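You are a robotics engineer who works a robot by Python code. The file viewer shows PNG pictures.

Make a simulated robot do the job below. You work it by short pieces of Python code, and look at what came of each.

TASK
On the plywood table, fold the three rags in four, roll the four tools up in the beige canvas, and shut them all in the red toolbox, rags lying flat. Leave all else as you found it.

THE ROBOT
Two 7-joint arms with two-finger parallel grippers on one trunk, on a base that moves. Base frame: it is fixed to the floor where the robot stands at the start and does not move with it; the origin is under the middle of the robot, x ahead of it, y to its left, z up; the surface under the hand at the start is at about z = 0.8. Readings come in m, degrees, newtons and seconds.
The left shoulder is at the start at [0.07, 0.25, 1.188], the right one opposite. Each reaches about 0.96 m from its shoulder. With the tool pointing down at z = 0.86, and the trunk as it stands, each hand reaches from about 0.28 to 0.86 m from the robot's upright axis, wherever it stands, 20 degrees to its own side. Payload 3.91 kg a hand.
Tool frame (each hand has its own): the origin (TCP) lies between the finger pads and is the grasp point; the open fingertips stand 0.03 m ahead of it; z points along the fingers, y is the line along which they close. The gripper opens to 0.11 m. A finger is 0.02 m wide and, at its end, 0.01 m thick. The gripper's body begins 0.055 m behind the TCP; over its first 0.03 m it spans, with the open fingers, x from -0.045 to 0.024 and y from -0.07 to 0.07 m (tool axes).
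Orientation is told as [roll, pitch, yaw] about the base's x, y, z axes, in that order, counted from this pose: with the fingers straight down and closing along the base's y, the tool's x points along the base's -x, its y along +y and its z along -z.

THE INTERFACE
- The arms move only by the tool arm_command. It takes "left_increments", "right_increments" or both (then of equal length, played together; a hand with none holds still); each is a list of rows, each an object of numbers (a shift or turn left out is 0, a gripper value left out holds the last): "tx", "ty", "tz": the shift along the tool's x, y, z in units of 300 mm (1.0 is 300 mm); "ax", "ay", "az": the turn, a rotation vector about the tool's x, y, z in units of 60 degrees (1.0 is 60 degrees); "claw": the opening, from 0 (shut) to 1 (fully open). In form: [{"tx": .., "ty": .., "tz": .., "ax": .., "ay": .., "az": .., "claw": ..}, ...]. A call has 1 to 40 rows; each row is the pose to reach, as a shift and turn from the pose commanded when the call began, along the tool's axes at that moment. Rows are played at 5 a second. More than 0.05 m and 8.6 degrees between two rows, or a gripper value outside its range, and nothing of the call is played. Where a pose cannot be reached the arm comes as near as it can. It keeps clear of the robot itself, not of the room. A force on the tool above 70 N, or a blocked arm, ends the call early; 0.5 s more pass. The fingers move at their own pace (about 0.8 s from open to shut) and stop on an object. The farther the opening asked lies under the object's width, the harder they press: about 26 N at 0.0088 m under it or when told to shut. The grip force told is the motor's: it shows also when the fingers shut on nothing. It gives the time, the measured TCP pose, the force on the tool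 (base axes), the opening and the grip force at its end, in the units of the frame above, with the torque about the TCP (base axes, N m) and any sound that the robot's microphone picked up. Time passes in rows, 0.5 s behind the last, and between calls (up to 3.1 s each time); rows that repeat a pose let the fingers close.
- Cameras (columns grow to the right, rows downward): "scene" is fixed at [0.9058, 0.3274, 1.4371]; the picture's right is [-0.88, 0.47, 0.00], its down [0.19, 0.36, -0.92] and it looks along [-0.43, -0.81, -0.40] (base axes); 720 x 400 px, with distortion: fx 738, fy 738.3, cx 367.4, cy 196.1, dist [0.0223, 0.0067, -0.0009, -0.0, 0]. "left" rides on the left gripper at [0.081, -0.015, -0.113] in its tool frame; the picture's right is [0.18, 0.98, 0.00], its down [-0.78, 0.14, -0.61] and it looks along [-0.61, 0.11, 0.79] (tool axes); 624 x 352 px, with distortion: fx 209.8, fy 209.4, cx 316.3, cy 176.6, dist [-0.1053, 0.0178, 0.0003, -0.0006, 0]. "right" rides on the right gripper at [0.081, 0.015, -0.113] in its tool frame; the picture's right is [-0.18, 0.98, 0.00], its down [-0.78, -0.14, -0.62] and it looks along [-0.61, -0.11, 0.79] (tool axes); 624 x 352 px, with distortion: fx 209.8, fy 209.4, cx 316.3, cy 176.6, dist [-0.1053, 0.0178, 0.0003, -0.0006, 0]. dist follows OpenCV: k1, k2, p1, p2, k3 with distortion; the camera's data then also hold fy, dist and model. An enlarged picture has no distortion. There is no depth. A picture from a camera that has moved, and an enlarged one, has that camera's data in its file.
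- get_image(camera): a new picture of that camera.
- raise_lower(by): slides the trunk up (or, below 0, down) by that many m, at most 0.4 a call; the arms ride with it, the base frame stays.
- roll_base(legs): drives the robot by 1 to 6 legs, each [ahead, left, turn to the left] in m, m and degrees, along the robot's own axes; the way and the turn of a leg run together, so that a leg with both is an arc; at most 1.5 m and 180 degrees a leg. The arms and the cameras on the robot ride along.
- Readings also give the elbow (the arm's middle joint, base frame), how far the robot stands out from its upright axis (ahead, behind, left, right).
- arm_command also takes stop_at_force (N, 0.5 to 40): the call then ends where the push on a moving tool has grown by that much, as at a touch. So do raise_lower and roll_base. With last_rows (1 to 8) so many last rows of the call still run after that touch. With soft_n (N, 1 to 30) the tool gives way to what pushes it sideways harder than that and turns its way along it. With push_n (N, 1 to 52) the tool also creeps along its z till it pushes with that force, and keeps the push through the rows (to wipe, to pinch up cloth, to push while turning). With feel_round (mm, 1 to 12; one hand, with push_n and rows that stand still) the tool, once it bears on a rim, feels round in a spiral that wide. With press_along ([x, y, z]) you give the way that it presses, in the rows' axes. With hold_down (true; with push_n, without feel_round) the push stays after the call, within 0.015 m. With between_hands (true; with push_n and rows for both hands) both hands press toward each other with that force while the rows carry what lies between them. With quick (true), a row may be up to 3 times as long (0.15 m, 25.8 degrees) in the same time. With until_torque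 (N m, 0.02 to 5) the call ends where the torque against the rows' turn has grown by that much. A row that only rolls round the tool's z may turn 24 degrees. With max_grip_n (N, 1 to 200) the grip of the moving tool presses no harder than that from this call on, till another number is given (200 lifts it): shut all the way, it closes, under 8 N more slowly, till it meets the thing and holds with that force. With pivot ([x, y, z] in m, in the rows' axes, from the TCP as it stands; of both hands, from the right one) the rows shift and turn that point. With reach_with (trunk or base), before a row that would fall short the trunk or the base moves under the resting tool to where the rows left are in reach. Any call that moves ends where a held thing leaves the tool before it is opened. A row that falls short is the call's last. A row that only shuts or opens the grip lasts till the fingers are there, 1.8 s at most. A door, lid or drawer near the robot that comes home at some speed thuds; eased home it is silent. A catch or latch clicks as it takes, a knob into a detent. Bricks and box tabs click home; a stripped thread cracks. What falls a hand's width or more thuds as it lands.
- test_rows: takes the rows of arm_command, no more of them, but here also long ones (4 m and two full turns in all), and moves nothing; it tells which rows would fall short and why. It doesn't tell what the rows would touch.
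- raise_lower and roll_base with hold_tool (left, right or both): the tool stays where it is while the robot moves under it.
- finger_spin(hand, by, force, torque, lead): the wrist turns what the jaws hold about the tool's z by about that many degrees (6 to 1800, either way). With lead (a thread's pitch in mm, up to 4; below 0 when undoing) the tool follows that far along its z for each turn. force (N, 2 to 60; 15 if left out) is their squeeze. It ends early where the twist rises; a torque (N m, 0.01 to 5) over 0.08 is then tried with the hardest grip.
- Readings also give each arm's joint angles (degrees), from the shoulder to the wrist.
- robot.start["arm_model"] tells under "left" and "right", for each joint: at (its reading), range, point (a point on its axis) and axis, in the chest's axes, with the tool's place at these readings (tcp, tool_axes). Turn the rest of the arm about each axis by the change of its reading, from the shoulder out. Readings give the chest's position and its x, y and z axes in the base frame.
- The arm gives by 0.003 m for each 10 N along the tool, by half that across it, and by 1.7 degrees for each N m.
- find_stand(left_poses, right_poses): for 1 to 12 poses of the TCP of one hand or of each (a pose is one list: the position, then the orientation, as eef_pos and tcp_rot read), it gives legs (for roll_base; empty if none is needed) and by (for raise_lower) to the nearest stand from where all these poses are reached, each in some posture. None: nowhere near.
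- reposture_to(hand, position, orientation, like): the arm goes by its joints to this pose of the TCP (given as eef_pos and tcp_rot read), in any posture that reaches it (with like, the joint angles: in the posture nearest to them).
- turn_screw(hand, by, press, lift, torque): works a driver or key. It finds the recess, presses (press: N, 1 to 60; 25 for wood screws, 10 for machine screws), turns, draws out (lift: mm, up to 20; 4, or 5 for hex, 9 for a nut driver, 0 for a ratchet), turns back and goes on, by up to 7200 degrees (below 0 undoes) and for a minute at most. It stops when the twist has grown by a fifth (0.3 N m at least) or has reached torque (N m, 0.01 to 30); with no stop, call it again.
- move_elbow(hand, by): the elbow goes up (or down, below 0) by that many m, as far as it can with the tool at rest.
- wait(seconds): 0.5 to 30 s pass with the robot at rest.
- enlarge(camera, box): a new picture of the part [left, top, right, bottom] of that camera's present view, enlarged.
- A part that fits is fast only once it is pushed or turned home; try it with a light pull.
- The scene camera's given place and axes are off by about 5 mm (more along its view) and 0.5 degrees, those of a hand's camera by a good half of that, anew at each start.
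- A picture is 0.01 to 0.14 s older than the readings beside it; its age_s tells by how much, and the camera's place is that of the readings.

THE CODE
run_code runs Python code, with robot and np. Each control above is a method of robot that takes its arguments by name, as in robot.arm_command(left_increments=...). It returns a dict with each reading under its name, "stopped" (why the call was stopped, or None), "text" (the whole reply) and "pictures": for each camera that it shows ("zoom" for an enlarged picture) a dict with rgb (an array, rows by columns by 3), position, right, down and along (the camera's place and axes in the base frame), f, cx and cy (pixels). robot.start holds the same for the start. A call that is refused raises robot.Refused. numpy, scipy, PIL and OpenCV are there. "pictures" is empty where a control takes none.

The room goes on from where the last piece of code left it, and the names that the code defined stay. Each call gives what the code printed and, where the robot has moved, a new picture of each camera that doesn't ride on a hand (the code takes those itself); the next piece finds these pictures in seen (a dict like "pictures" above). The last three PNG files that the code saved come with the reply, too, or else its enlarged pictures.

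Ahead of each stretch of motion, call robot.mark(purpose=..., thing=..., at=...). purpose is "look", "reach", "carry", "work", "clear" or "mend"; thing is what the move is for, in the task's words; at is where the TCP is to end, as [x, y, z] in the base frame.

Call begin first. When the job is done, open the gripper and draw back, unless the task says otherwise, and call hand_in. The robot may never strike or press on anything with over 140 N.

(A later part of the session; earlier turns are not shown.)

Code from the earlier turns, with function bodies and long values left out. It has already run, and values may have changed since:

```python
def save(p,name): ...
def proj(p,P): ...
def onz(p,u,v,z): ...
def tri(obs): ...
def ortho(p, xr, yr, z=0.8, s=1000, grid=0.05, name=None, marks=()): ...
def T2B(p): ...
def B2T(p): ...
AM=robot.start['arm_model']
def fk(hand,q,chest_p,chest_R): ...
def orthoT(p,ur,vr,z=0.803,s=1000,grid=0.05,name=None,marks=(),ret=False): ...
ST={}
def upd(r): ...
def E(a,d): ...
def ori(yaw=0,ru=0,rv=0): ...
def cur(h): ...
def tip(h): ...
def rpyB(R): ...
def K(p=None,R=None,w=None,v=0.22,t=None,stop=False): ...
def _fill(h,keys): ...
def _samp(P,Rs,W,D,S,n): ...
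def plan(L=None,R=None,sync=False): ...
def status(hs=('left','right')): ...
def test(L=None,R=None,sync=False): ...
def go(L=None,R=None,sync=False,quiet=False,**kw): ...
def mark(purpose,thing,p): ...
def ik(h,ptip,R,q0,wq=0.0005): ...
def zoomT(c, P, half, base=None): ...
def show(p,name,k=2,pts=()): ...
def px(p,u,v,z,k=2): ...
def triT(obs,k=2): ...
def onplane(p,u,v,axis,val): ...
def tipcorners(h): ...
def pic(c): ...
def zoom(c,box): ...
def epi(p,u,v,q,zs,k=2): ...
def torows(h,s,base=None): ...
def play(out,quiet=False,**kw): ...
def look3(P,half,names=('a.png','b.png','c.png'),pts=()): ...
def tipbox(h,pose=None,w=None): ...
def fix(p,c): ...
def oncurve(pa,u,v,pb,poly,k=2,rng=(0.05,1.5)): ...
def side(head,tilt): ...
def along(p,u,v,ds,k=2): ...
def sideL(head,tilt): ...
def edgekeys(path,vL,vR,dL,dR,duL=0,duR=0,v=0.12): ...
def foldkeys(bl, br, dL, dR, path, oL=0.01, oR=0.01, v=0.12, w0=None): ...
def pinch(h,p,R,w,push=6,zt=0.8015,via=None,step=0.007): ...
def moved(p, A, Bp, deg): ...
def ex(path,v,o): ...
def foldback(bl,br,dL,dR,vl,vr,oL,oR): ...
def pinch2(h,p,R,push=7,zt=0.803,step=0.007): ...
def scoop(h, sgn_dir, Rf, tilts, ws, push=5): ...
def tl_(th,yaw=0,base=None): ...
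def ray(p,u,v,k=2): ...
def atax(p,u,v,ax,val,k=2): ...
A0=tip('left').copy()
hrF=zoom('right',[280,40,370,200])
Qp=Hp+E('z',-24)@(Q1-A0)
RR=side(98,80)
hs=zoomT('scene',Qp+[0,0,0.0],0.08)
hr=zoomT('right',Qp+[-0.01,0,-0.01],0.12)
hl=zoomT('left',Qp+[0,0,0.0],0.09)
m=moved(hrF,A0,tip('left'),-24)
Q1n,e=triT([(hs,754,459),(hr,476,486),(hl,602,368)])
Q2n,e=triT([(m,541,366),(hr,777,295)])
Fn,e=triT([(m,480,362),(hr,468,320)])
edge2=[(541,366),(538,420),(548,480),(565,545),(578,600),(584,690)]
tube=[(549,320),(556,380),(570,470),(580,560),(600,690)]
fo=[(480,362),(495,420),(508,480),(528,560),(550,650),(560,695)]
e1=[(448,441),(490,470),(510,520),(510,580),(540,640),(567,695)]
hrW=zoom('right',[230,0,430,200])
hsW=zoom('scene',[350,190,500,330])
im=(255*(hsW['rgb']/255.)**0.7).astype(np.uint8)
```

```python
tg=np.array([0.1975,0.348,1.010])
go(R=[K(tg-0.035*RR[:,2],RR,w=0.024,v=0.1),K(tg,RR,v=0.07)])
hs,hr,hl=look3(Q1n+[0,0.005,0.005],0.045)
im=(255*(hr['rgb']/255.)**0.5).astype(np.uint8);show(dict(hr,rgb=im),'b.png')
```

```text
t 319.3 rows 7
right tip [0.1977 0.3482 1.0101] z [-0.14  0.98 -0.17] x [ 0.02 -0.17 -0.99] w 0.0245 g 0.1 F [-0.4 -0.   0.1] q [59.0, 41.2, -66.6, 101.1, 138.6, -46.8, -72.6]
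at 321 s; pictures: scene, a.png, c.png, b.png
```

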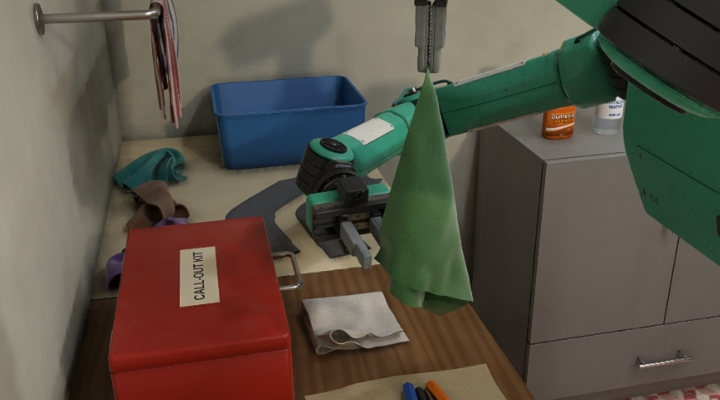

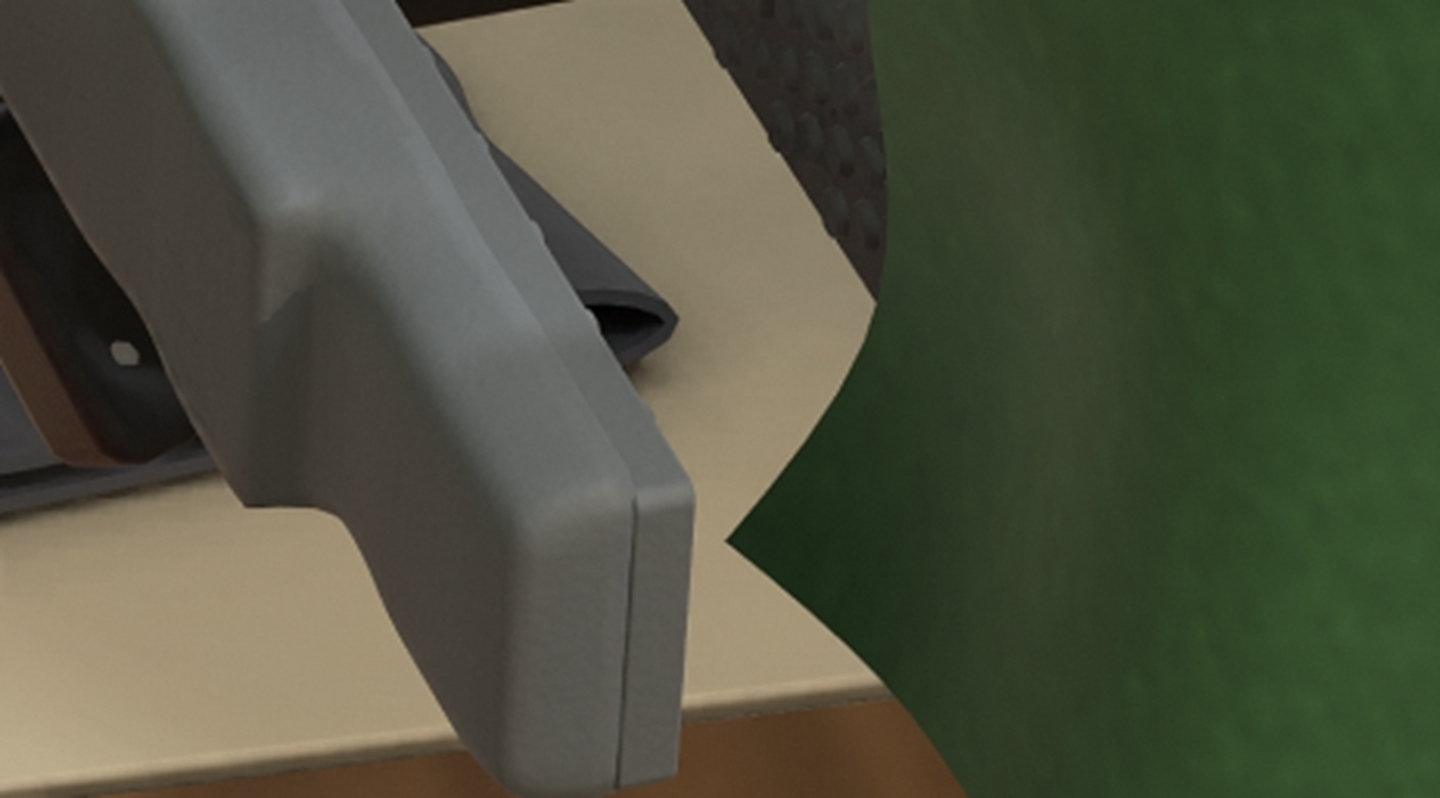

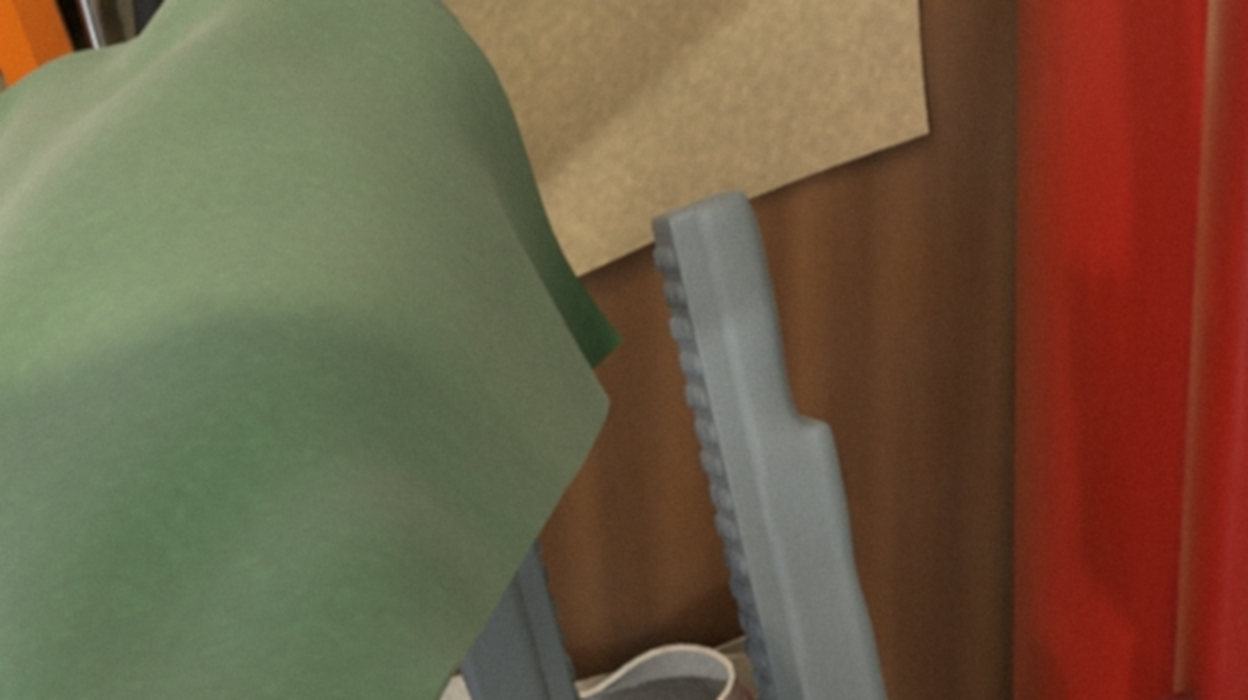

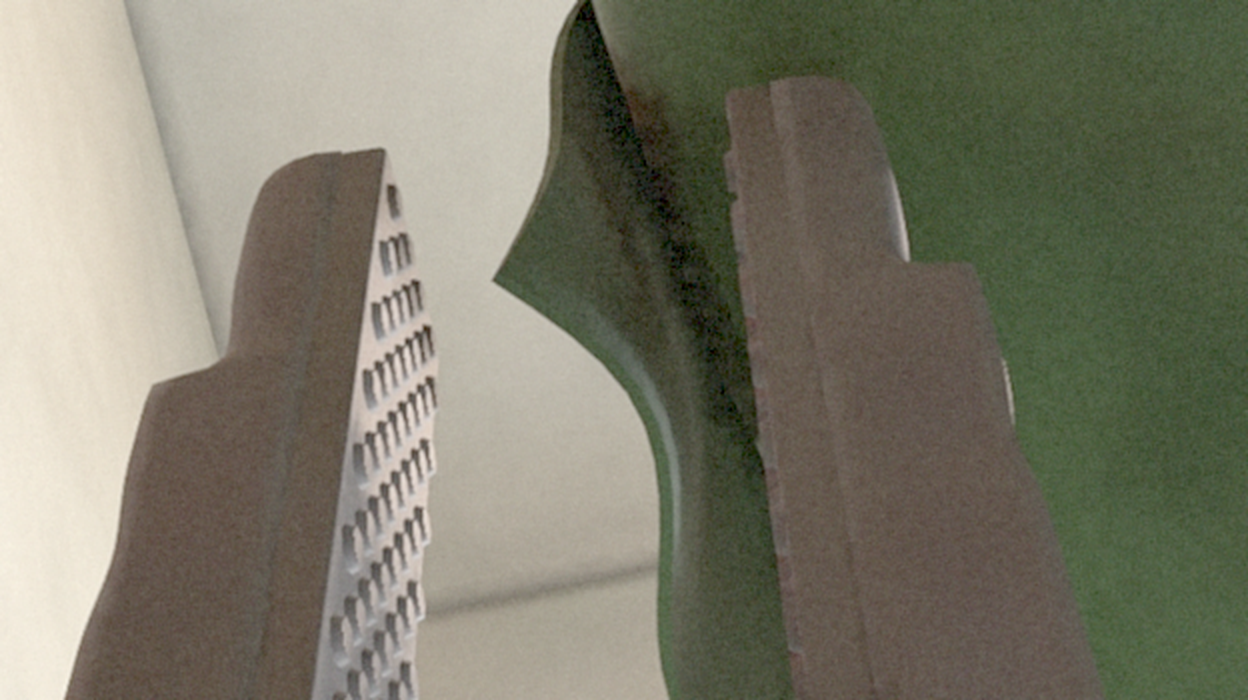

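```python
go(R=[K(tg+0.005*RR[:,2]+[0.001,0,0],RR,t=0.4),K(w=0.0,t=0.2),K(t=0.5)])
hs,hr,hl=look3(Q1n+[0,0.005,0.005],0.045)
im=(255*(hr['rgb']/255.)**0.5).astype(np.uint8);show(dict(hr,rgb=im),'b.png')
print(np.linalg.norm(tip('left')-tip('right')))
```

```text
t 322.9 rows 6
right tip [0.1971 0.3528 1.0093] z [-0.14  0.98 -0.17] x [ 0.02 -0.17 -0.98] w 0.002 g 26.2 F [-0.1  0.1  0.1] q [59.3, 40.7, -67.0, 101.0, 138.0, -46.5, -71.7]
0.23019967484913667
at 323 s; pictures: scene, a.png, c.png, b.png
```

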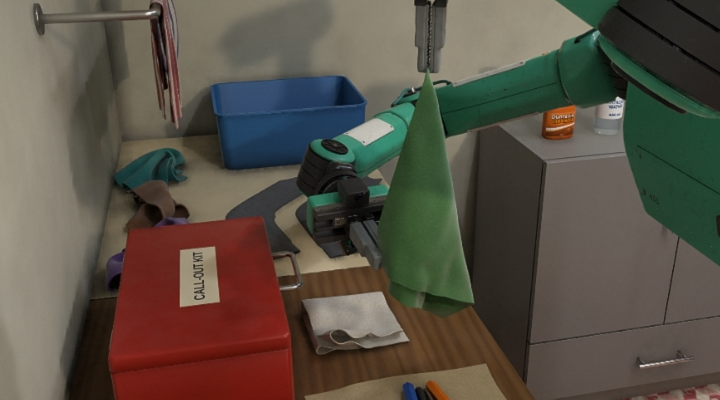

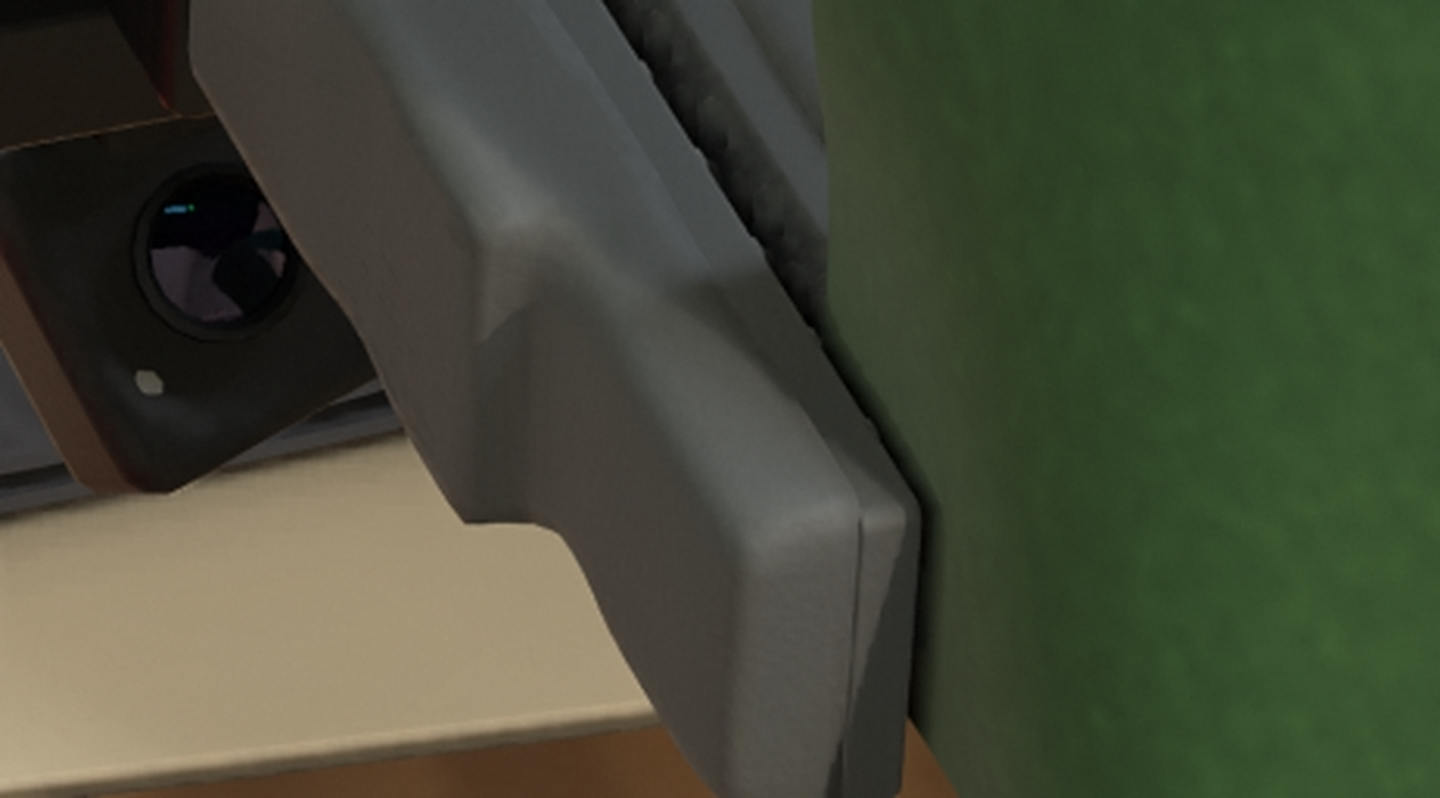

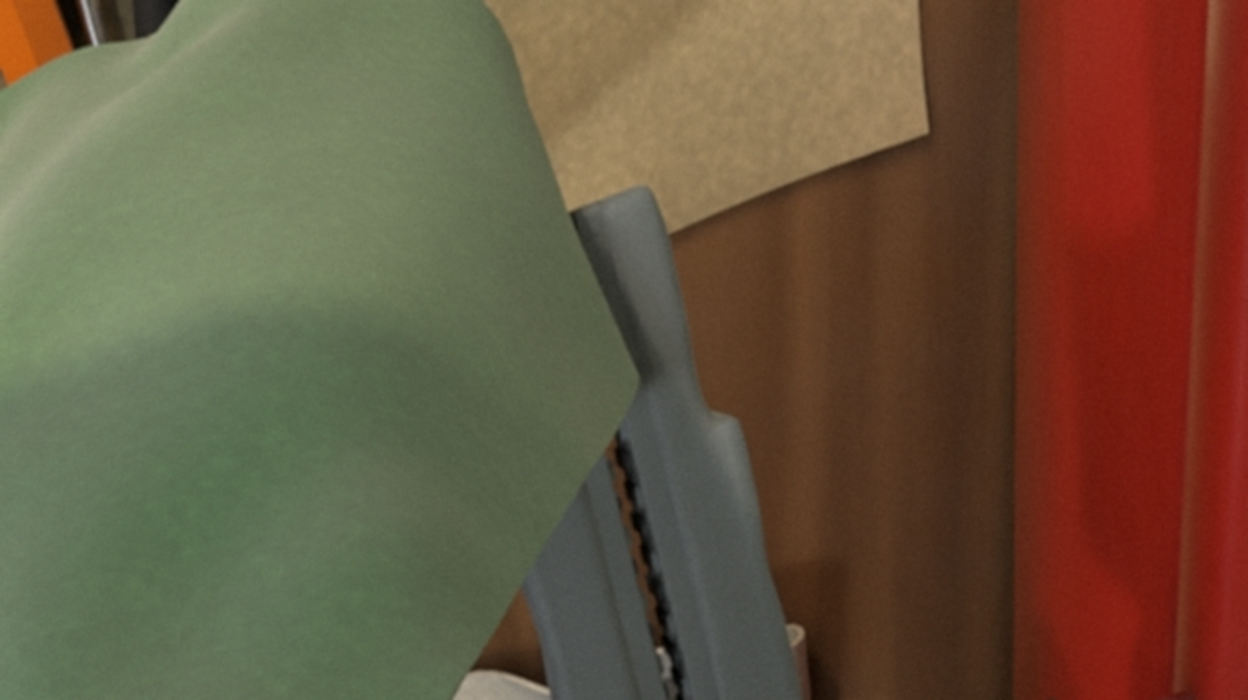

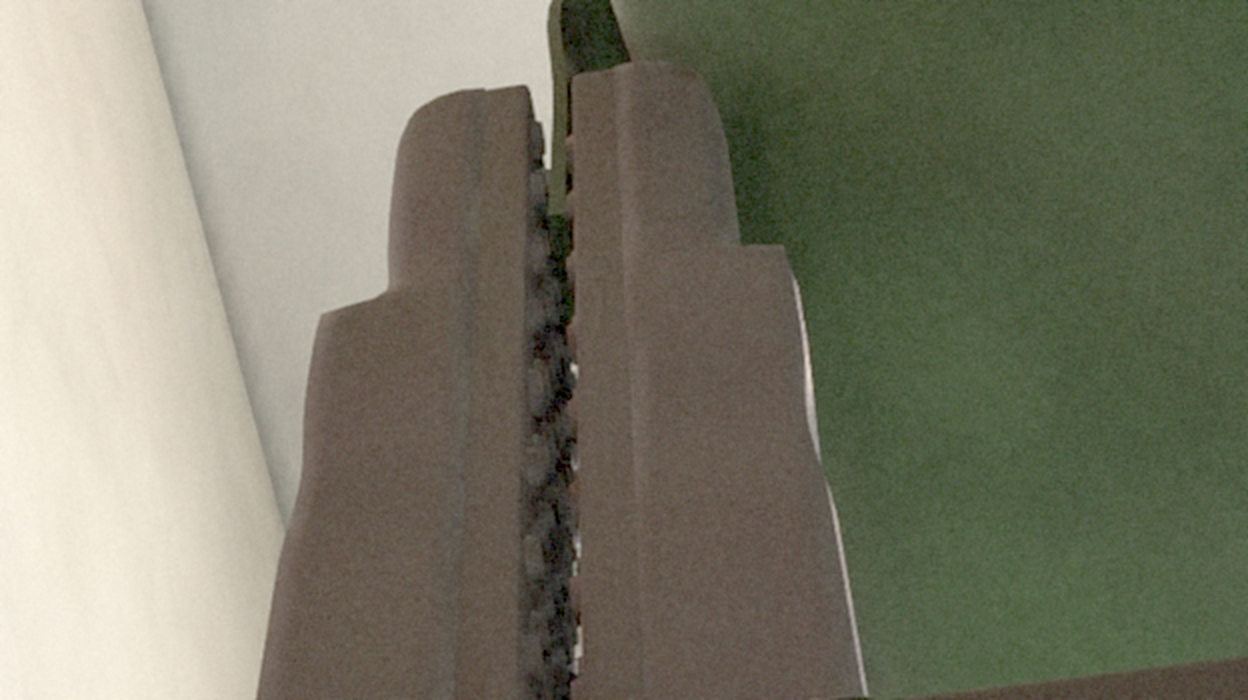

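```python
print(AM['left']['range'])
def chk(Lk,Rk):
    out=plan(Lk,Rk,True);print([round(float(np.linalg.norm(a[0]-b[0])),3) for a,b in zip(out['left'],out['right'])]);test(L=Lk,R=Rk,sync=True);return out
def exv(path,u,o): return [K([u,v,z],E('x',-th)@o,v=0.12) for v,z,th in path]   # tilt: fingers toward -v
uL,uR=-0.012,0.213
for tL,tR in((12,6),(0,6)):
    oL=ori(-180,0,-tL);oR=ori(180,0,tR)
    Lk=[K([0.07,0.37,1.215],ori(-140,-2,-4)),K([0.02,0.45,1.15],ori(-168,0,-tL*0.7)),K([uL,0.52,1.085],oL),K(t=0.6)]
    Rk=[K([0.205,0.39,1.04],side(120,58)),K([0.225,0.46,1.07],side(152,28)),K([uR,0.52,1.085],oR),K(t=0.6)]
    chk(Lk,Rk)
    pp=[(0.52,1.06,0),(0.558,1.033,0),(0.657,0.945,6),(0.65,0.905,15),(0.62,0.865,30),(0.58,0.835,42),(0.55,0.818,45)]
    test(L=Lk+exv(pp,uL,oL),R=Rk+exv(pp,uR,oR),sync=True)
    q=ST['left_joint angles']
    for k in Lk[:3]+exv(pp,uL,oL):
        q,e,el=ik('left',k['p'],k['R'],q);print('L',q,e,el)
q=ST['right_joint angles']
for k in Rk[:3]+exv(pp,uR,oR):
    q,e,el=ik('right',k['p'],k['R'],q);print('R',q,e,el)
```

```text
[[-66.0, 170.0], [-23.0, 147.0], [-147.0, 147.0], [2.0, 144.0], [-164.0, 164.0], [-115.0, 115.0], [-172.0, 172.0]]
[0.227, 0.225, 0.223, 0.222, 0.222, 0.221, 0.22, 0.219, 0.219, 0.219, 0.219, 0.22, 0.221, 0.221, 0.222, 0.223, 0.224, 0.225, 0.225, 0.225, 0.225]
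21 rows: left hand would fall short: row 17, 18, 19, 20, 21 (row 17: joint 4 at its end (1 is at the shoulder); short by 0.01 m and 1.0 degrees; the last pose is in reach with the trunk moved by -0.05 m; with reach_with the robot looks for a place from which the rows are in reach)
41 rows: left hand would fall short: row 17, 18, 19, 20, 21, 22, 23, 24, 25, 26, 27, 28, 29, 30, 31, 32, 33, 34, 35, 36, 37, 38, 39, 40 (row 17: joint 4 at its end (1 is at the shoulder); short by 0.012 m and 1.0 degrees; another posture of the arm reaches the last pose; with reach_with the robot looks for a place from which the rows are in reach)
right hand would fall short: row 27, 28, 29, 30, 31, 32, 33, 34, 35, 36, 37, 38, 39, 40 (row 27: joint 2 at its end (1 is at the shoulder); short by 0.015 m and 1.0 degrees; no clear posture reaches the last pose from here; it does with the base 0.141 m ahead and 0.141 to the left; with reach_with the robot looks for a place from which the rows are in reach)
L [ 115.    22.6  -75.2  109.5  116.5 -102.   -46.7] 0.0 [0.063 0.735 1.337]
L [ 108.9   34.1  -72.   130.2  112.5 -102.2  -67.7] 0.0 [0.046 0.807 1.29 ]
L [ 101.6   46.6  -71.1  144.   106.1 -101.4  -80.6] 0.0085 [0.006 0.877 1.238]
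L [  97.    46.   -71.8  144.   101.8 -101.8  -80.7] 0.0163 [0.014 0.873 1.215]
L [  89.4   53.9  -69.4  144.    97.5 -102.8  -89.6] 0.0301 [-0.024  0.911  1.177]
L [  72.7   86.1  -75.4  144.    83.7  -78.7 -121.2] 0.0318 [-0.228  0.999  1.164]
L [  64.1   91.4  -79.2  144.    79.3  -61.8 -125.2] 0.0198 [-0.264  1.001  1.172]
L [  57.7   93.   -86.9  143.4   76.7  -40.7 -127.9] 0.0 [-0.274  1.002  1.175]
L [  52.4   88.1  -91.7  139.    80.2  -25.7 -133.9] 0.0 [-0.248  1.     1.152]
L [  49.6   82.8  -92.6  137.8   71.7  -22.1 -126.3] 0.0 [-0.222  0.995  1.127]
[0.227, 0.225, 0.223, 0.222, 0.222, 0.221, 0.22, 0.219, 0.219, 0.219, 0.219, 0.22, 0.221, 0.221, 0.222, 0.223, 0.224, 0.225, 0.225, 0.225, 0.225]
21 rows: every row is in reach
41 rows: left hand would fall short: row 25, 26, 27, 28, 29, 30 (row 25: joint 4 at its end (1 is at the shoulder); short by 0.018 m and 0.0 degrees; another posture of the arm reaches the last pose; with reach_with the robot looks for a place from which the rows are in reach)
right hand would fall short: row 27, 28, 29, 30, 31, 32, 33, 34, 35, 36, 37, 38, 39, 40 (row 27: joint 2 at its end (1 is at the shoulder); short by 0.015 m and 1.0 degrees; no clear posture reaches the last pose from here; it does with the base 0.141 m ahead and 0.141 to the left; with reach_with the robot looks for a place from which the rows are in reach)
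L [ 115.    22.6  -75.2  109.5  116.5 -102.   -46.7] 0.0 [0.063 0.735 1.337]
L [ 106.2   34.   -71.4  125.9  117.8 -103.5  -70.1] 0.0 [0.051 0.807 1.275]
L [  98.6   47.4  -70.9  139.3  113.4 -101.7  -84.3] 0.0 [0.006 0.881 1.222]
L [  95.9   47.9  -72.9  140.9  109.3 -100.2  -84.3] 0.0 [0.005 0.883 1.208]
L [ 92.1  56.4 -74.2 143.6 105.  -99.4 -90.9] 0.0 [-0.038  0.922  1.187]
L [  81.    83.   -82.7  144.    90.9  -84.7 -118.8] 0.0006 [-0.206  0.995  1.165]
L [  75.5   87.1  -87.4  141.9   89.   -71.  -126.2] 0.0 [-0.235  0.999  1.164]
L [  69.    88.1  -93.   137.5   93.9  -52.2 -137.9] 0.0 [-0.243  1.     1.16 ]
L [  62.8   84.1  -96.6  133.5  101.4  -38.3 -148.9] 0.0 [-0.221  0.997  1.143]
L [  60.4   79.4  -98.1  132.5   99.1  -33.1 -147.2] 0.0 [-0.195  0.99   1.125]
R [ 78.7  26.9 -75.5  85.4 131.9 -73.  -68.4] 0.0 [ 0.077 -0.065  1.107]
R [ 95.6   2.2 -84.4  62.6 120.6 -97.5 -87.8] 0.0 [0.118 0.103 1.215]
R [ 103.4   -8.4  -88.6   63.   107.8  -97.3 -107.7] 0.0 [0.102 0.177 1.265]
R [ 101.5   -8.1  -89.8   64.3  106.6  -95.4 -107.3] 0.0 [0.105 0.174 1.252]
R [  99.5  -13.9  -91.2   57.6  105.3  -93.8 -108.5] 0.0 [0.098 0.214 1.236]
R [  89.   -23.   -90.    49.6   92.6  -91.6 -107.3] 0.0462 [0.081 0.273 1.167]
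R [  84.2  -23.   -90.    50.5   85.5  -96.5 -106. ] 0.0652 [0.079 0.273 1.137]
R [  78.2  -23.   -90.    50.6   75.4 -107.2 -105.7] 0.0852 [0.073 0.273 1.1  ]
R [  74.   -23.   -92.2   49.1   68.6 -115.  -107.1] 0.089 [0.067 0.273 1.074]
R [  73.6  -23.   -96.4   47.3   69.6 -115.  -108. ] 0.0759 [0.065 0.273 1.069]
at 323 s; pictures: scene
```

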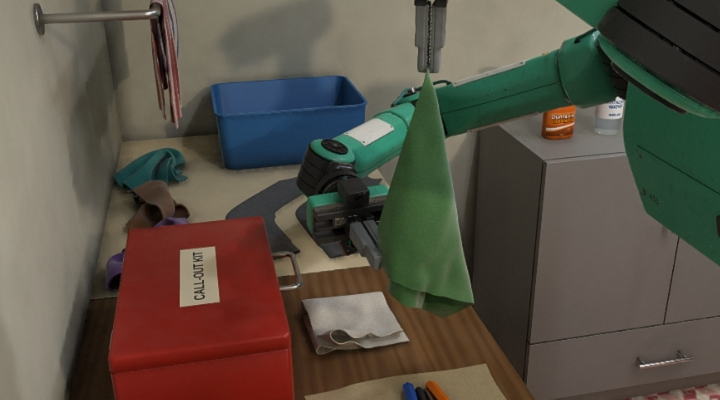

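```python
def exv(path,u,o): return [K([u,v,z],E('x',th)@o,v=0.12) for v,z,th in path]   # tilt: fingers toward +v
uL,uR=-0.012,0.213
for tL,tR in((0,6),(-4,6)):
    oL=ori(-180,0,-tL);oR=ori(180,0,tR)
    Lk=[K([0.07,0.37,1.215],ori(-140,-2,-4)),K([0.02,0.45,1.15],ori(-168,0,-tL*0.7)),K([uL,0.52,1.085],oL),K(t=0.6)]
    Rk=[K([0.205,0.39,1.04],side(120,58)),K([0.225,0.46,1.07],side(152,28)),K([uR,0.52,1.085],oR),K(t=0.6)]
    pp=[(0.52,1.06,0),(0.558,1.033,3),(0.657,0.945,14),(0.65,0.905,22),(0.62,0.865,32),(0.58,0.835,42),(0.55,0.818,45)]
    test(L=Lk+exv(pp,uL,oL),R=Rk+exv(pp,uR,oR),sync=True)
    q=ST['left_joint angles']
    for k in Lk[:3]+exv(pp,uL,oL):
        q,e,el=ik('left',k['p'],k['R'],q);print('L',q,e,el)
q=ST['right_joint angles']
for k in Rk[:3]+exv(pp,uR,oR):
    q,e,el=ik('right',k['p'],k['R'],q);print('R',q,e,el)
print(B2T(ST['chest position']))
```

```text
41 rows: left hand would fall short: row 25, 26, 27, 28, 29, 30, 31, 32, 33 (row 25: joint 4 at its end (1 is at the shoulder); short by 0.009 m and 1.0 degrees; another posture of the arm reaches the last pose; with reach_with the robot looks for a place from which the rows are in reach)
L [ 115.    22.6  -75.2  109.5  116.5 -102.   -46.7] 0.0 [0.063 0.735 1.337]
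L [ 106.2   34.   -71.4  125.9  117.8 -103.5  -70.1] 0.0 [0.051 0.807 1.275]
L [  98.6   47.4  -70.9  139.3  113.4 -101.7  -84.3] 0.0 [0.006 0.881 1.222]
L [  95.9   47.9  -72.9  140.9  109.3 -100.2  -84.3] 0.0 [0.005 0.883 1.208]
L [  93.    54.   -75.3  143.3  104.9 -101.8  -88.9] 0.0 [-0.025  0.912  1.191]
L [  82.9   67.   -85.7  144.    84.4 -104.8 -102.9] 0.0086 [-0.101  0.96   1.153]
L [  78.3   59.5  -92.1  144.    75.  -109.7  -94.9] 0.0019 [-0.059  0.934  1.128]
L [  77.1   45.3 -102.3  139.1   71.4 -115.   -82.8] 0.0 [0.012 0.87  1.103]
L [  80.1   29.1 -113.8  130.5   76.7 -115.   -71.6] 0.0 [0.076 0.777 1.104]
L [  79.    21.7 -115.7  125.1   79.2 -115.   -68.4] 0.0 [0.093 0.729 1.092]
41 rows: every row is in reach
L [ 115.    22.6  -75.2  109.5  116.5 -102.   -46.7] 0.0 [0.063 0.735 1.337]
L [ 105.3   33.9  -71.3  124.5  119.5 -103.9  -70.8] 0.0 [0.053 0.806 1.27 ]
L [  97.3   47.2  -70.7  137.1  115.9 -102.4  -85.5] 0.0 [0.008 0.88  1.216]
L [  94.6   47.7  -72.7  138.7  111.9 -100.9  -85.6] 0.0 [0.007 0.882 1.202]
L [  91.8   53.7  -74.9  141.   107.7 -102.6  -90.1] 0.0 [-0.023  0.91   1.186]
L [  83.    66.8  -85.7  143.5   87.3 -105.5 -102.5] 0.0 [-0.1    0.96   1.153]
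L [  78.8   59.2  -92.   142.    79.  -109.7  -95.3] 0.0 [-0.057  0.933  1.129]
L [  76.5   45.6 -100.6  136.9   75.2 -115.   -83.8] 0.0 [0.01  0.871 1.101]
L [  79.3   30.  -111.9  128.6   79.7 -115.   -73. ] 0.0 [0.072 0.783 1.1  ]
L [  78.2   22.8 -113.9  123.3   81.9 -115.   -69.8] 0.0 [0.09  0.736 1.088]
R [ 78.7  26.9 -75.5  85.4 131.9 -73.  -68.4] 0.0 [ 0.077 -0.065  1.107]
R [ 95.6   2.2 -84.4  62.6 120.6 -97.5 -87.8] 0.0 [0.118 0.103 1.215]
R [ 103.4   -8.4  -88.6   63.   107.8  -97.3 -107.7] 0.0 [0.102 0.177 1.265]
R [ 101.5   -8.1  -89.8   64.3  106.6  -95.4 -107.3] 0.0 [0.105 0.174 1.252]
R [  98.9  -12.   -90.3   60.1  105.2  -91.4 -108. ] 0.0 [0.102 0.201 1.233]
R [  89.3  -21.9  -91.9   47.4  101.5  -77.6 -113.2] 0.0 [0.084 0.266 1.168]
R [  84.   -15.6  -92.    55.7   99.1  -67.9 -113.2] 0.0 [0.098 0.225 1.133]
R [  77.5   -5.9  -91.4   66.3   96.6  -57.1 -115.4] 0.0 [0.106 0.159 1.087]
R [  70.5    3.6  -89.1   74.    96.5  -48.5 -122.4] 0.0 [0.097 0.093 1.04 ]
R [  67.4    8.4  -88.    77.    97.4  -46.2 -126.8] 0.0 [0.087 0.06  1.021]
[-0.3451  0.3499  1.1735]
at 323 s; pictures: scene
```

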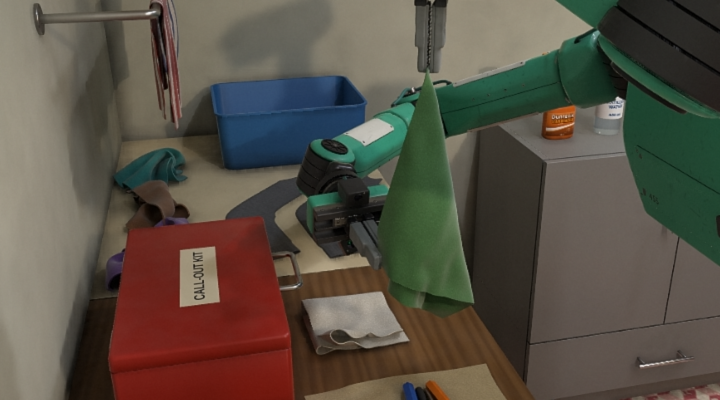

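```python
oL=ori(-180,0,4);oR=ori(180,0,14)
Lk=[K([0.07,0.37,1.215],ori(-140,-2,-3)),K([0.02,0.45,1.155],ori(-168,0,2)),K([uL,0.515,1.09],oL),K(t=0.8)]
Rk=[K([0.205,0.39,1.04],side(120,60)),K([0.225,0.46,1.075],side(152,34)),K([uR-0.002,0.515,1.09],oR),K(t=0.8)]
pp=[(0.52,1.06,0),(0.558,1.033,3),(0.657,0.945,16),(0.65,0.905,24),(0.62,0.865,32),(0.58,0.835,38),(0.55,0.818,40)]
test(L=Lk+exv(pp,uL,oL),R=Rk+exv(pp,uR,oR),sync=True)
chk(Lk,Rk)
mark('work','green rag, spread between the hands',[uL,0.515,1.09])
go(L=Lk,R=Rk,sync=True)
hr=pic('right');show(hr,'b.png');hl=pic('left');show(hl,'c.png');hs=pic('scene');show(hs,'a.png')
```

```text
41 rows: right hand would fall short: row 29, 30 (row 29: joint 2 at its end (1 is at the shoulder); short by 0.02 m and 2.0 degrees; another posture of the arm reaches the last pose; with reach_with the robot looks for a place from which the rows are in reach)
[0.227, 0.225, 0.223, 0.222, 0.222, 0.22, 0.219, 0.218, 0.218, 0.219, 0.22, 0.221, 0.22, 0.221, 0.221, 0.223, 0.223, 0.223, 0.223, 0.223, 0.223]
21 rows: every row is in reach
t 328.1 rows 21
left tip [-0.0106  0.5141  1.0895] z [-0.06  0.   -1.  ] x [ 1.   -0.   -0.06] w 0.002 g 18.1 F [ 0.4  0.2 -0.2] q [101.1, 46.5, -73.3, 136.9, 117.2, -100.6, -85.0]
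right tip [0.2117 0.5146 1.0903] z [-0.24 -0.01 -0.97] x [ 0.97  0.   -0.24] w 0.002 g 25.7 F [-0.2 -0.1 -0.1] q [101.3, -9.5, -85.4, 57.7, 110.9, -103.3, -109.8]
at 330 s; pictures: scene, b.png, c.png, a.png
```

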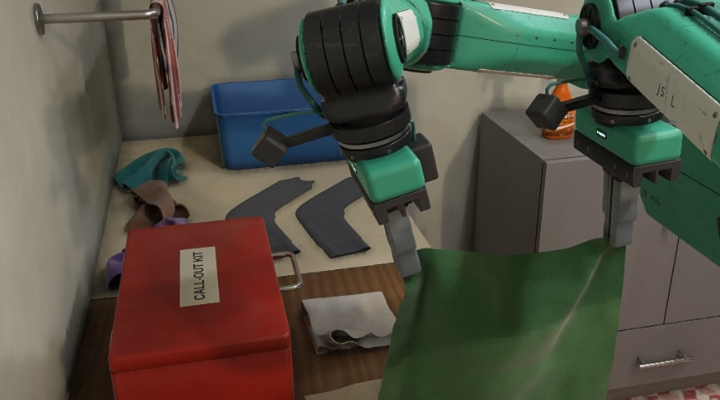

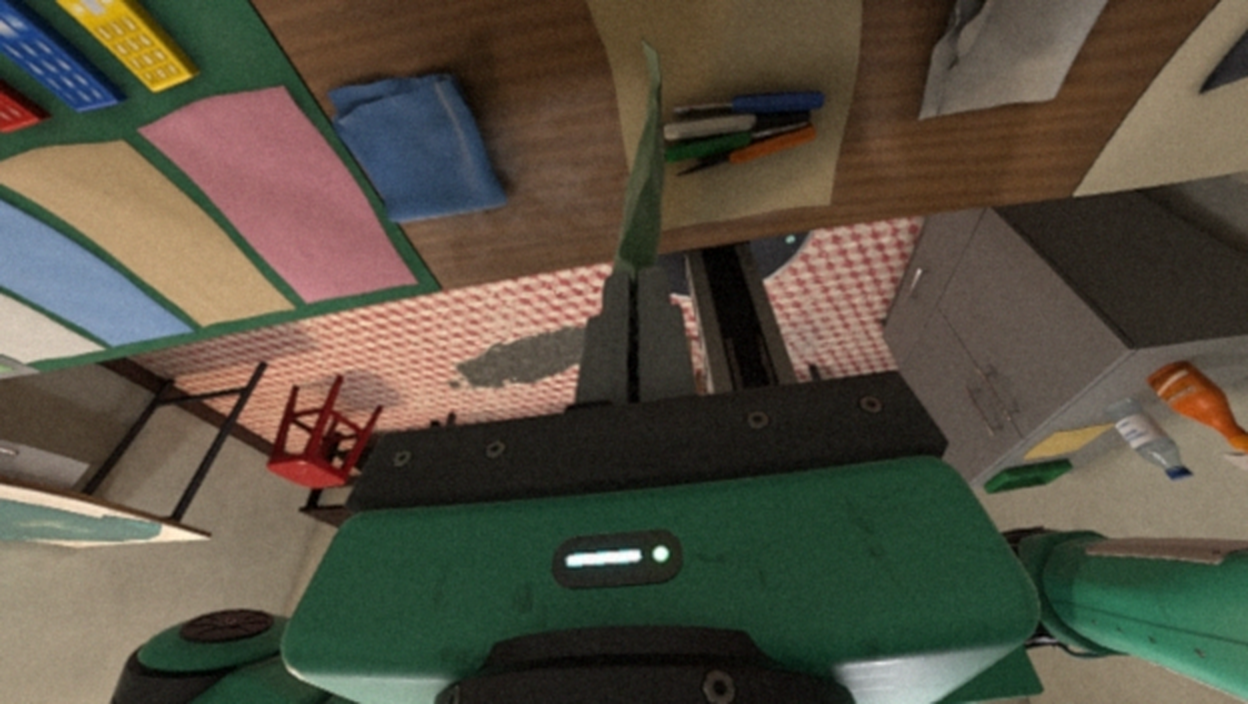

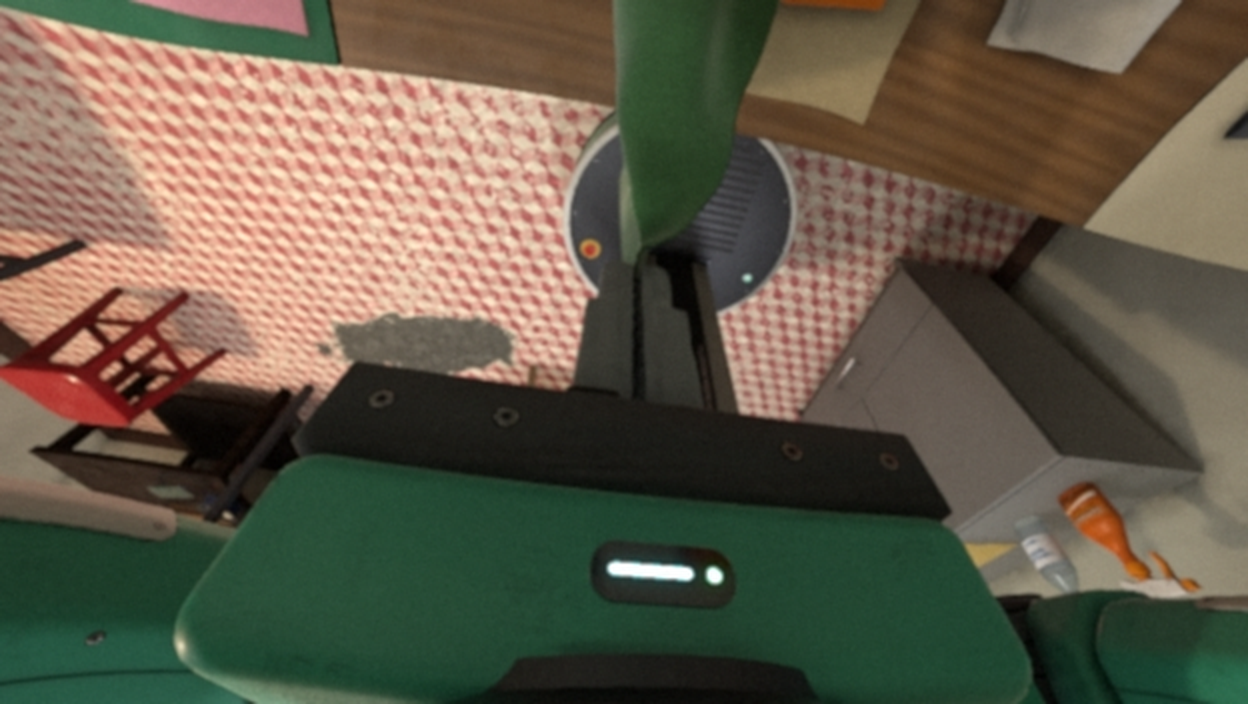

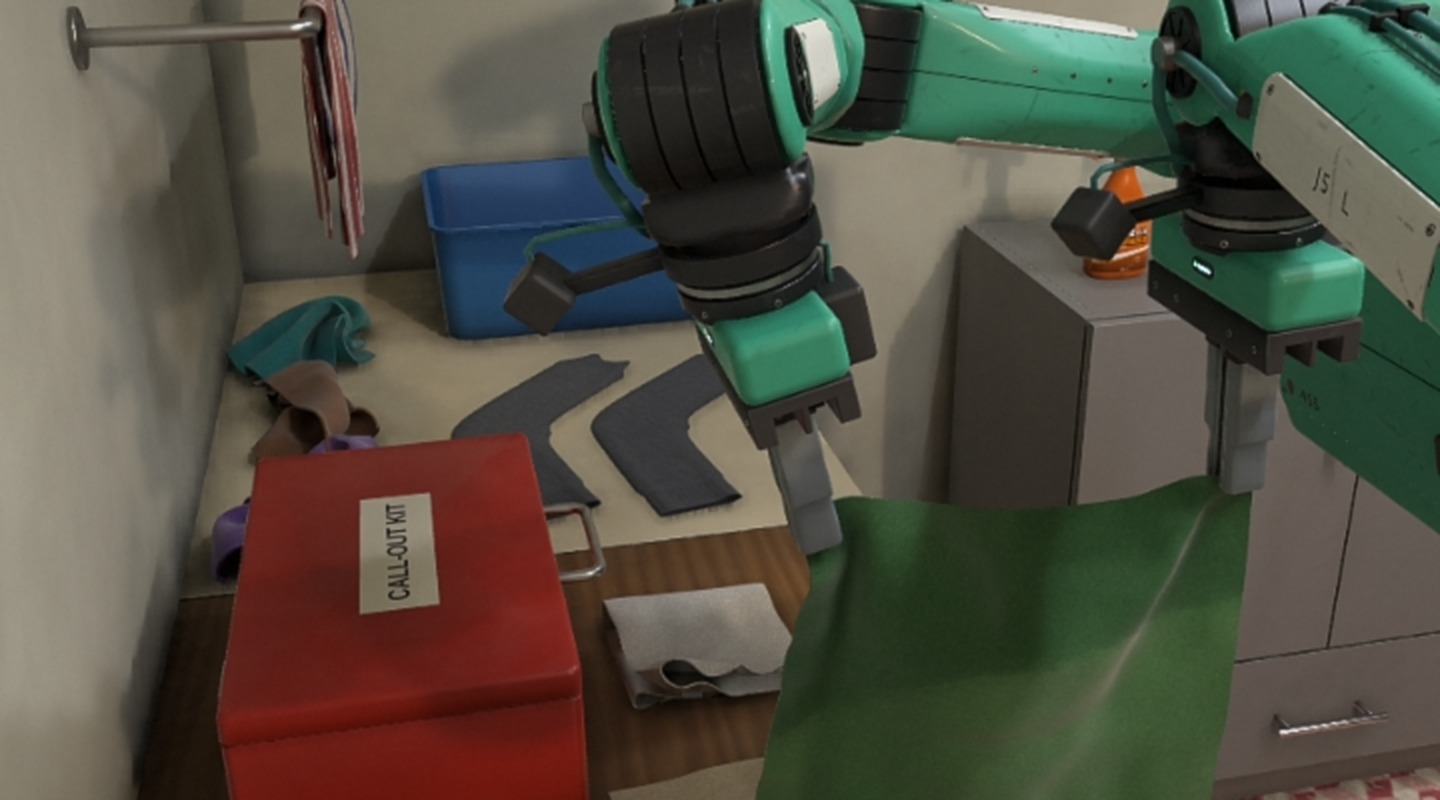

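```python
hr=zoom('right',[250,0,400,170]);show(hr,'b.png');hs=zoom('scene',[360,220,640,400]);show(hs,'a.png');hl=zoom('left',[250,0,420,170]);show(hl,'c.png')
```

```text
at 330 s; pictures: b.png, a.png, c.png
```

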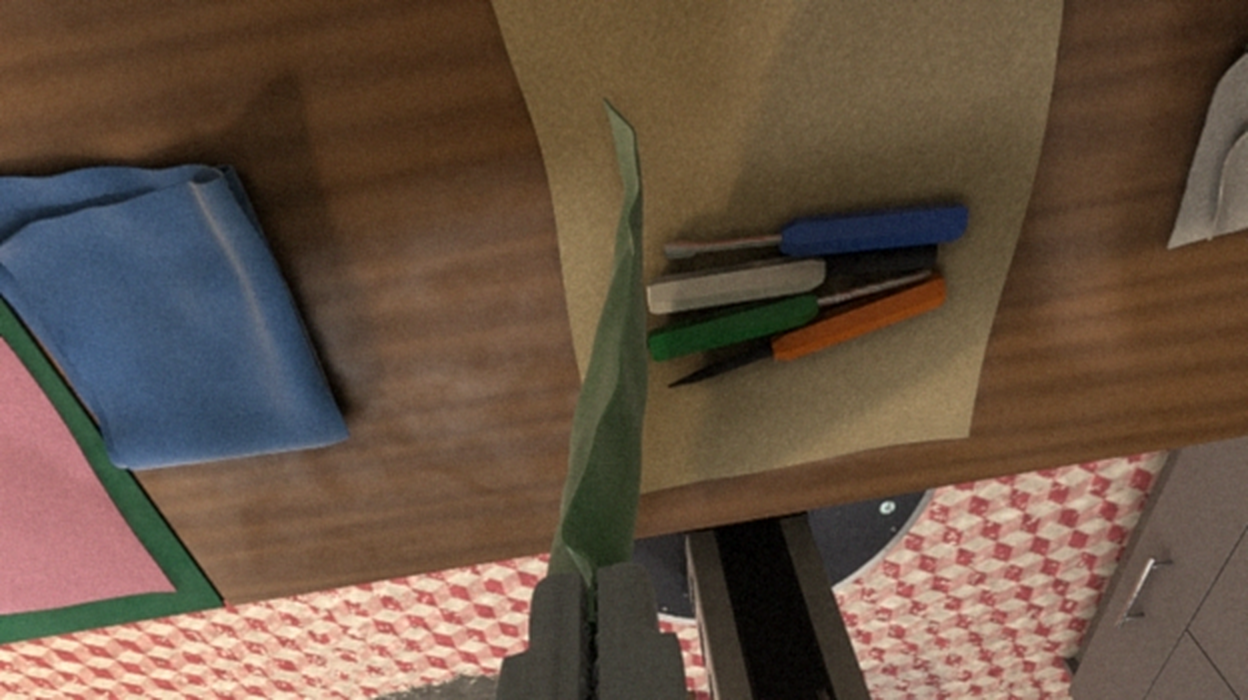

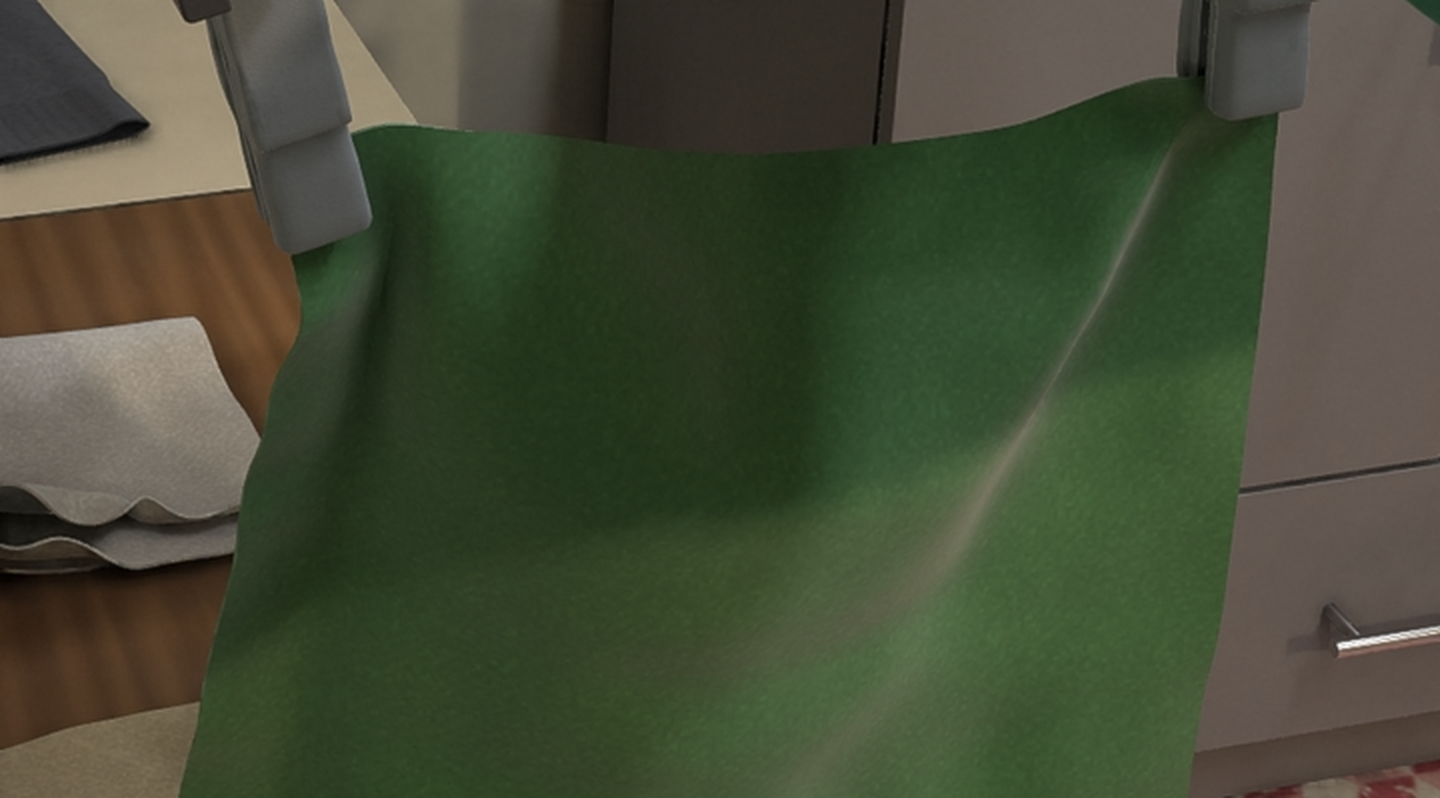

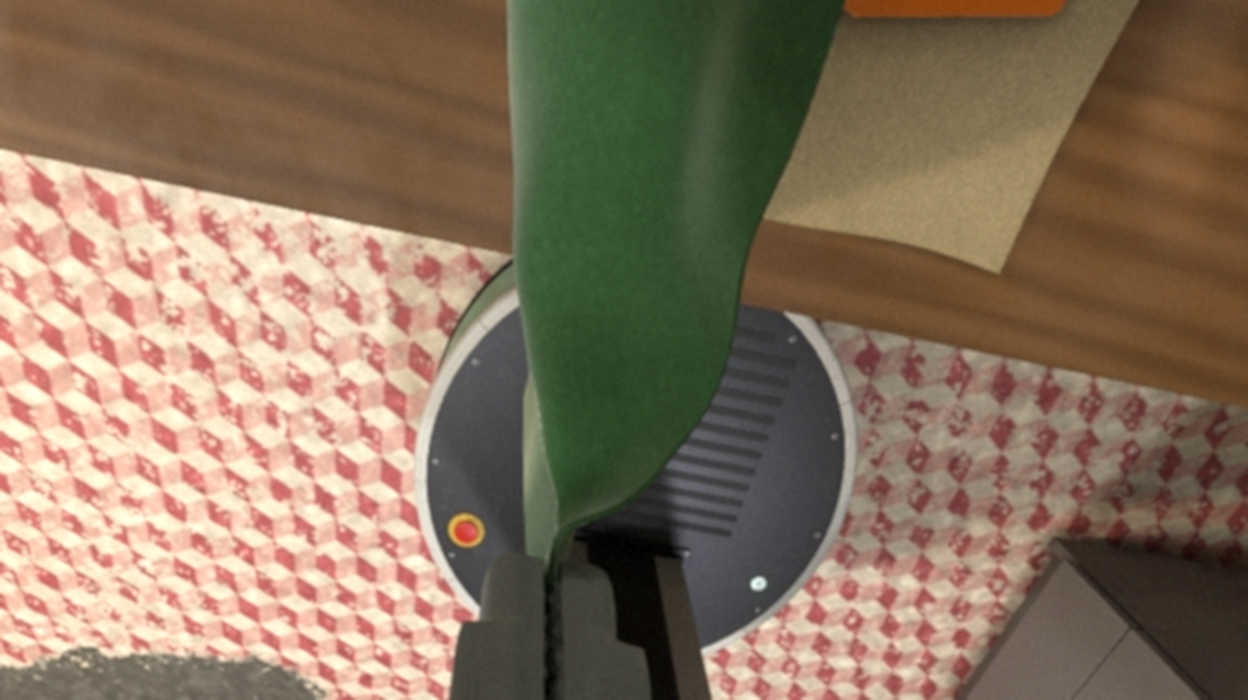

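```python
for z in (0.83,0.84,0.85,0.86): 
    q=px(hr,605,98,z);print(q,np.linalg.norm(q-tip('right')))
for q in [(1277,115),(1240,490),(1192,795),(292,256),(250,470),(180,795),(352,130),(1175,78),(740,153)]: print(q,atax(hs,*q,1,0.515))
print('canvas',[px(hr,*q,0.802) for q in [(494,2),(545,160),(583,380),(643,492),(968,437),(1062,2)]])
print('blue',[px(hr,*q,0.806) for q in [(232,167),(346,437)]])
```

```text
[0.2348 0.4948 0.83  ] 0.2620522102447443
[0.2371 0.4951 0.84  ] 0.25232854433599083
[0.2395 0.4954 0.85  ] 0.2426504850954097
[0.2418 0.4956 0.86  ] 0.2330237150701798
(1277, 115) [-0.0233  0.515   1.0867]
(1240, 490) [-0.0292  0.515   0.9827]
(1192, 795) [-0.0293  0.515   0.8899]
(292, 256) [0.2129 0.515  1.0796]
(250, 470) [0.2217 0.515  1.0257]
(180, 795) [0.2376 0.515  0.9382]
(352, 130) [0.2001 0.515  1.109 ]
(1175, 78) [0.0044 0.515  1.0994]
(740, 153) [0.1099 0.515  1.0927]
canvas [array([0.2653, 0.5319, 0.802 ]), array([0.2114, 0.5234, 0.802 ]), array([0.1098, 0.5244, 0.802 ]), array([0.0326, 0.5006, 0.802 ]), array([0.0312, 0.3073, 0.802 ]), array([0.2254, 0.3105, 0.802 ])]
blue [array([0.2348, 0.6562, 0.806 ]), array([0.1054, 0.6605, 0.806 ])]
at 330 s; pictures: none, as the robot has not moved
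```

```python
uL,uR=-0.018,0.215
oL=ori(-180,0,5);oR=ori(180,0,7)
p1=[(0.528,1.058,0),(0.566,1.031,5),(0.664,0.945,19)]
p2=[(0.652,0.905,25),(0.62,0.865,32),(0.58,0.835,38),(0.55,0.818,40)]
test(L=exv(p1+p2,uL,oL),R=exv(p1+p2,uR,oR),sync=True)
```

```text
21 rows: every row is in reach
at 330 s; pictures: scene
```

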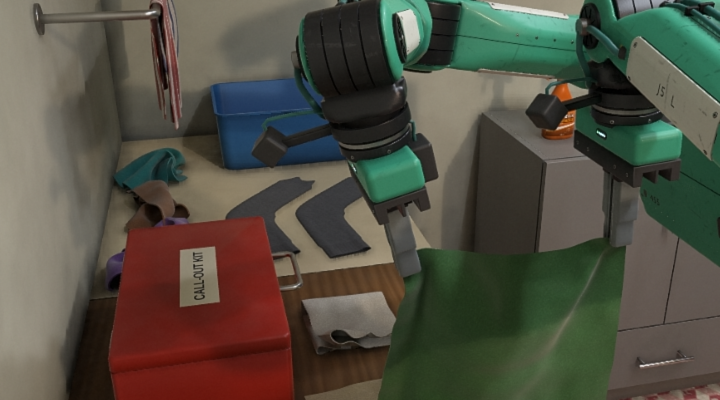

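```python
mark('work','green rag, first fold',[uL,0.664,0.945])
go(L=exv(p1,uL,oL),R=exv(p1,uR,oR),sync=True)
hr=pic('right');show(hr,'b.png');hl=pic('left');show(hl,'c.png')
```

```text
t 332.5 rows 12
left tip [-0.0189  0.6643  0.945 ] z [-0.09  0.32 -0.94] x [ 1.    0.02 -0.08] w 0.002 g 17.9 F [-0.6  0.4  0.5] q [90.1, 64.5, -94.7, 144.4, 87.9, -106.8, -98.7]
right tip [0.2144 0.6645 0.9448] z [-0.12  0.32 -0.94] x [ 0.99  0.04 -0.11] w 0.002 g 26.2 F [-0.1 -0.1 -0.1] q [87.3, -19.7, -89.2, 50.3, 100.3, -74.4, -113.6]
at 333 s; pictures: scene, b.png, c.png
```

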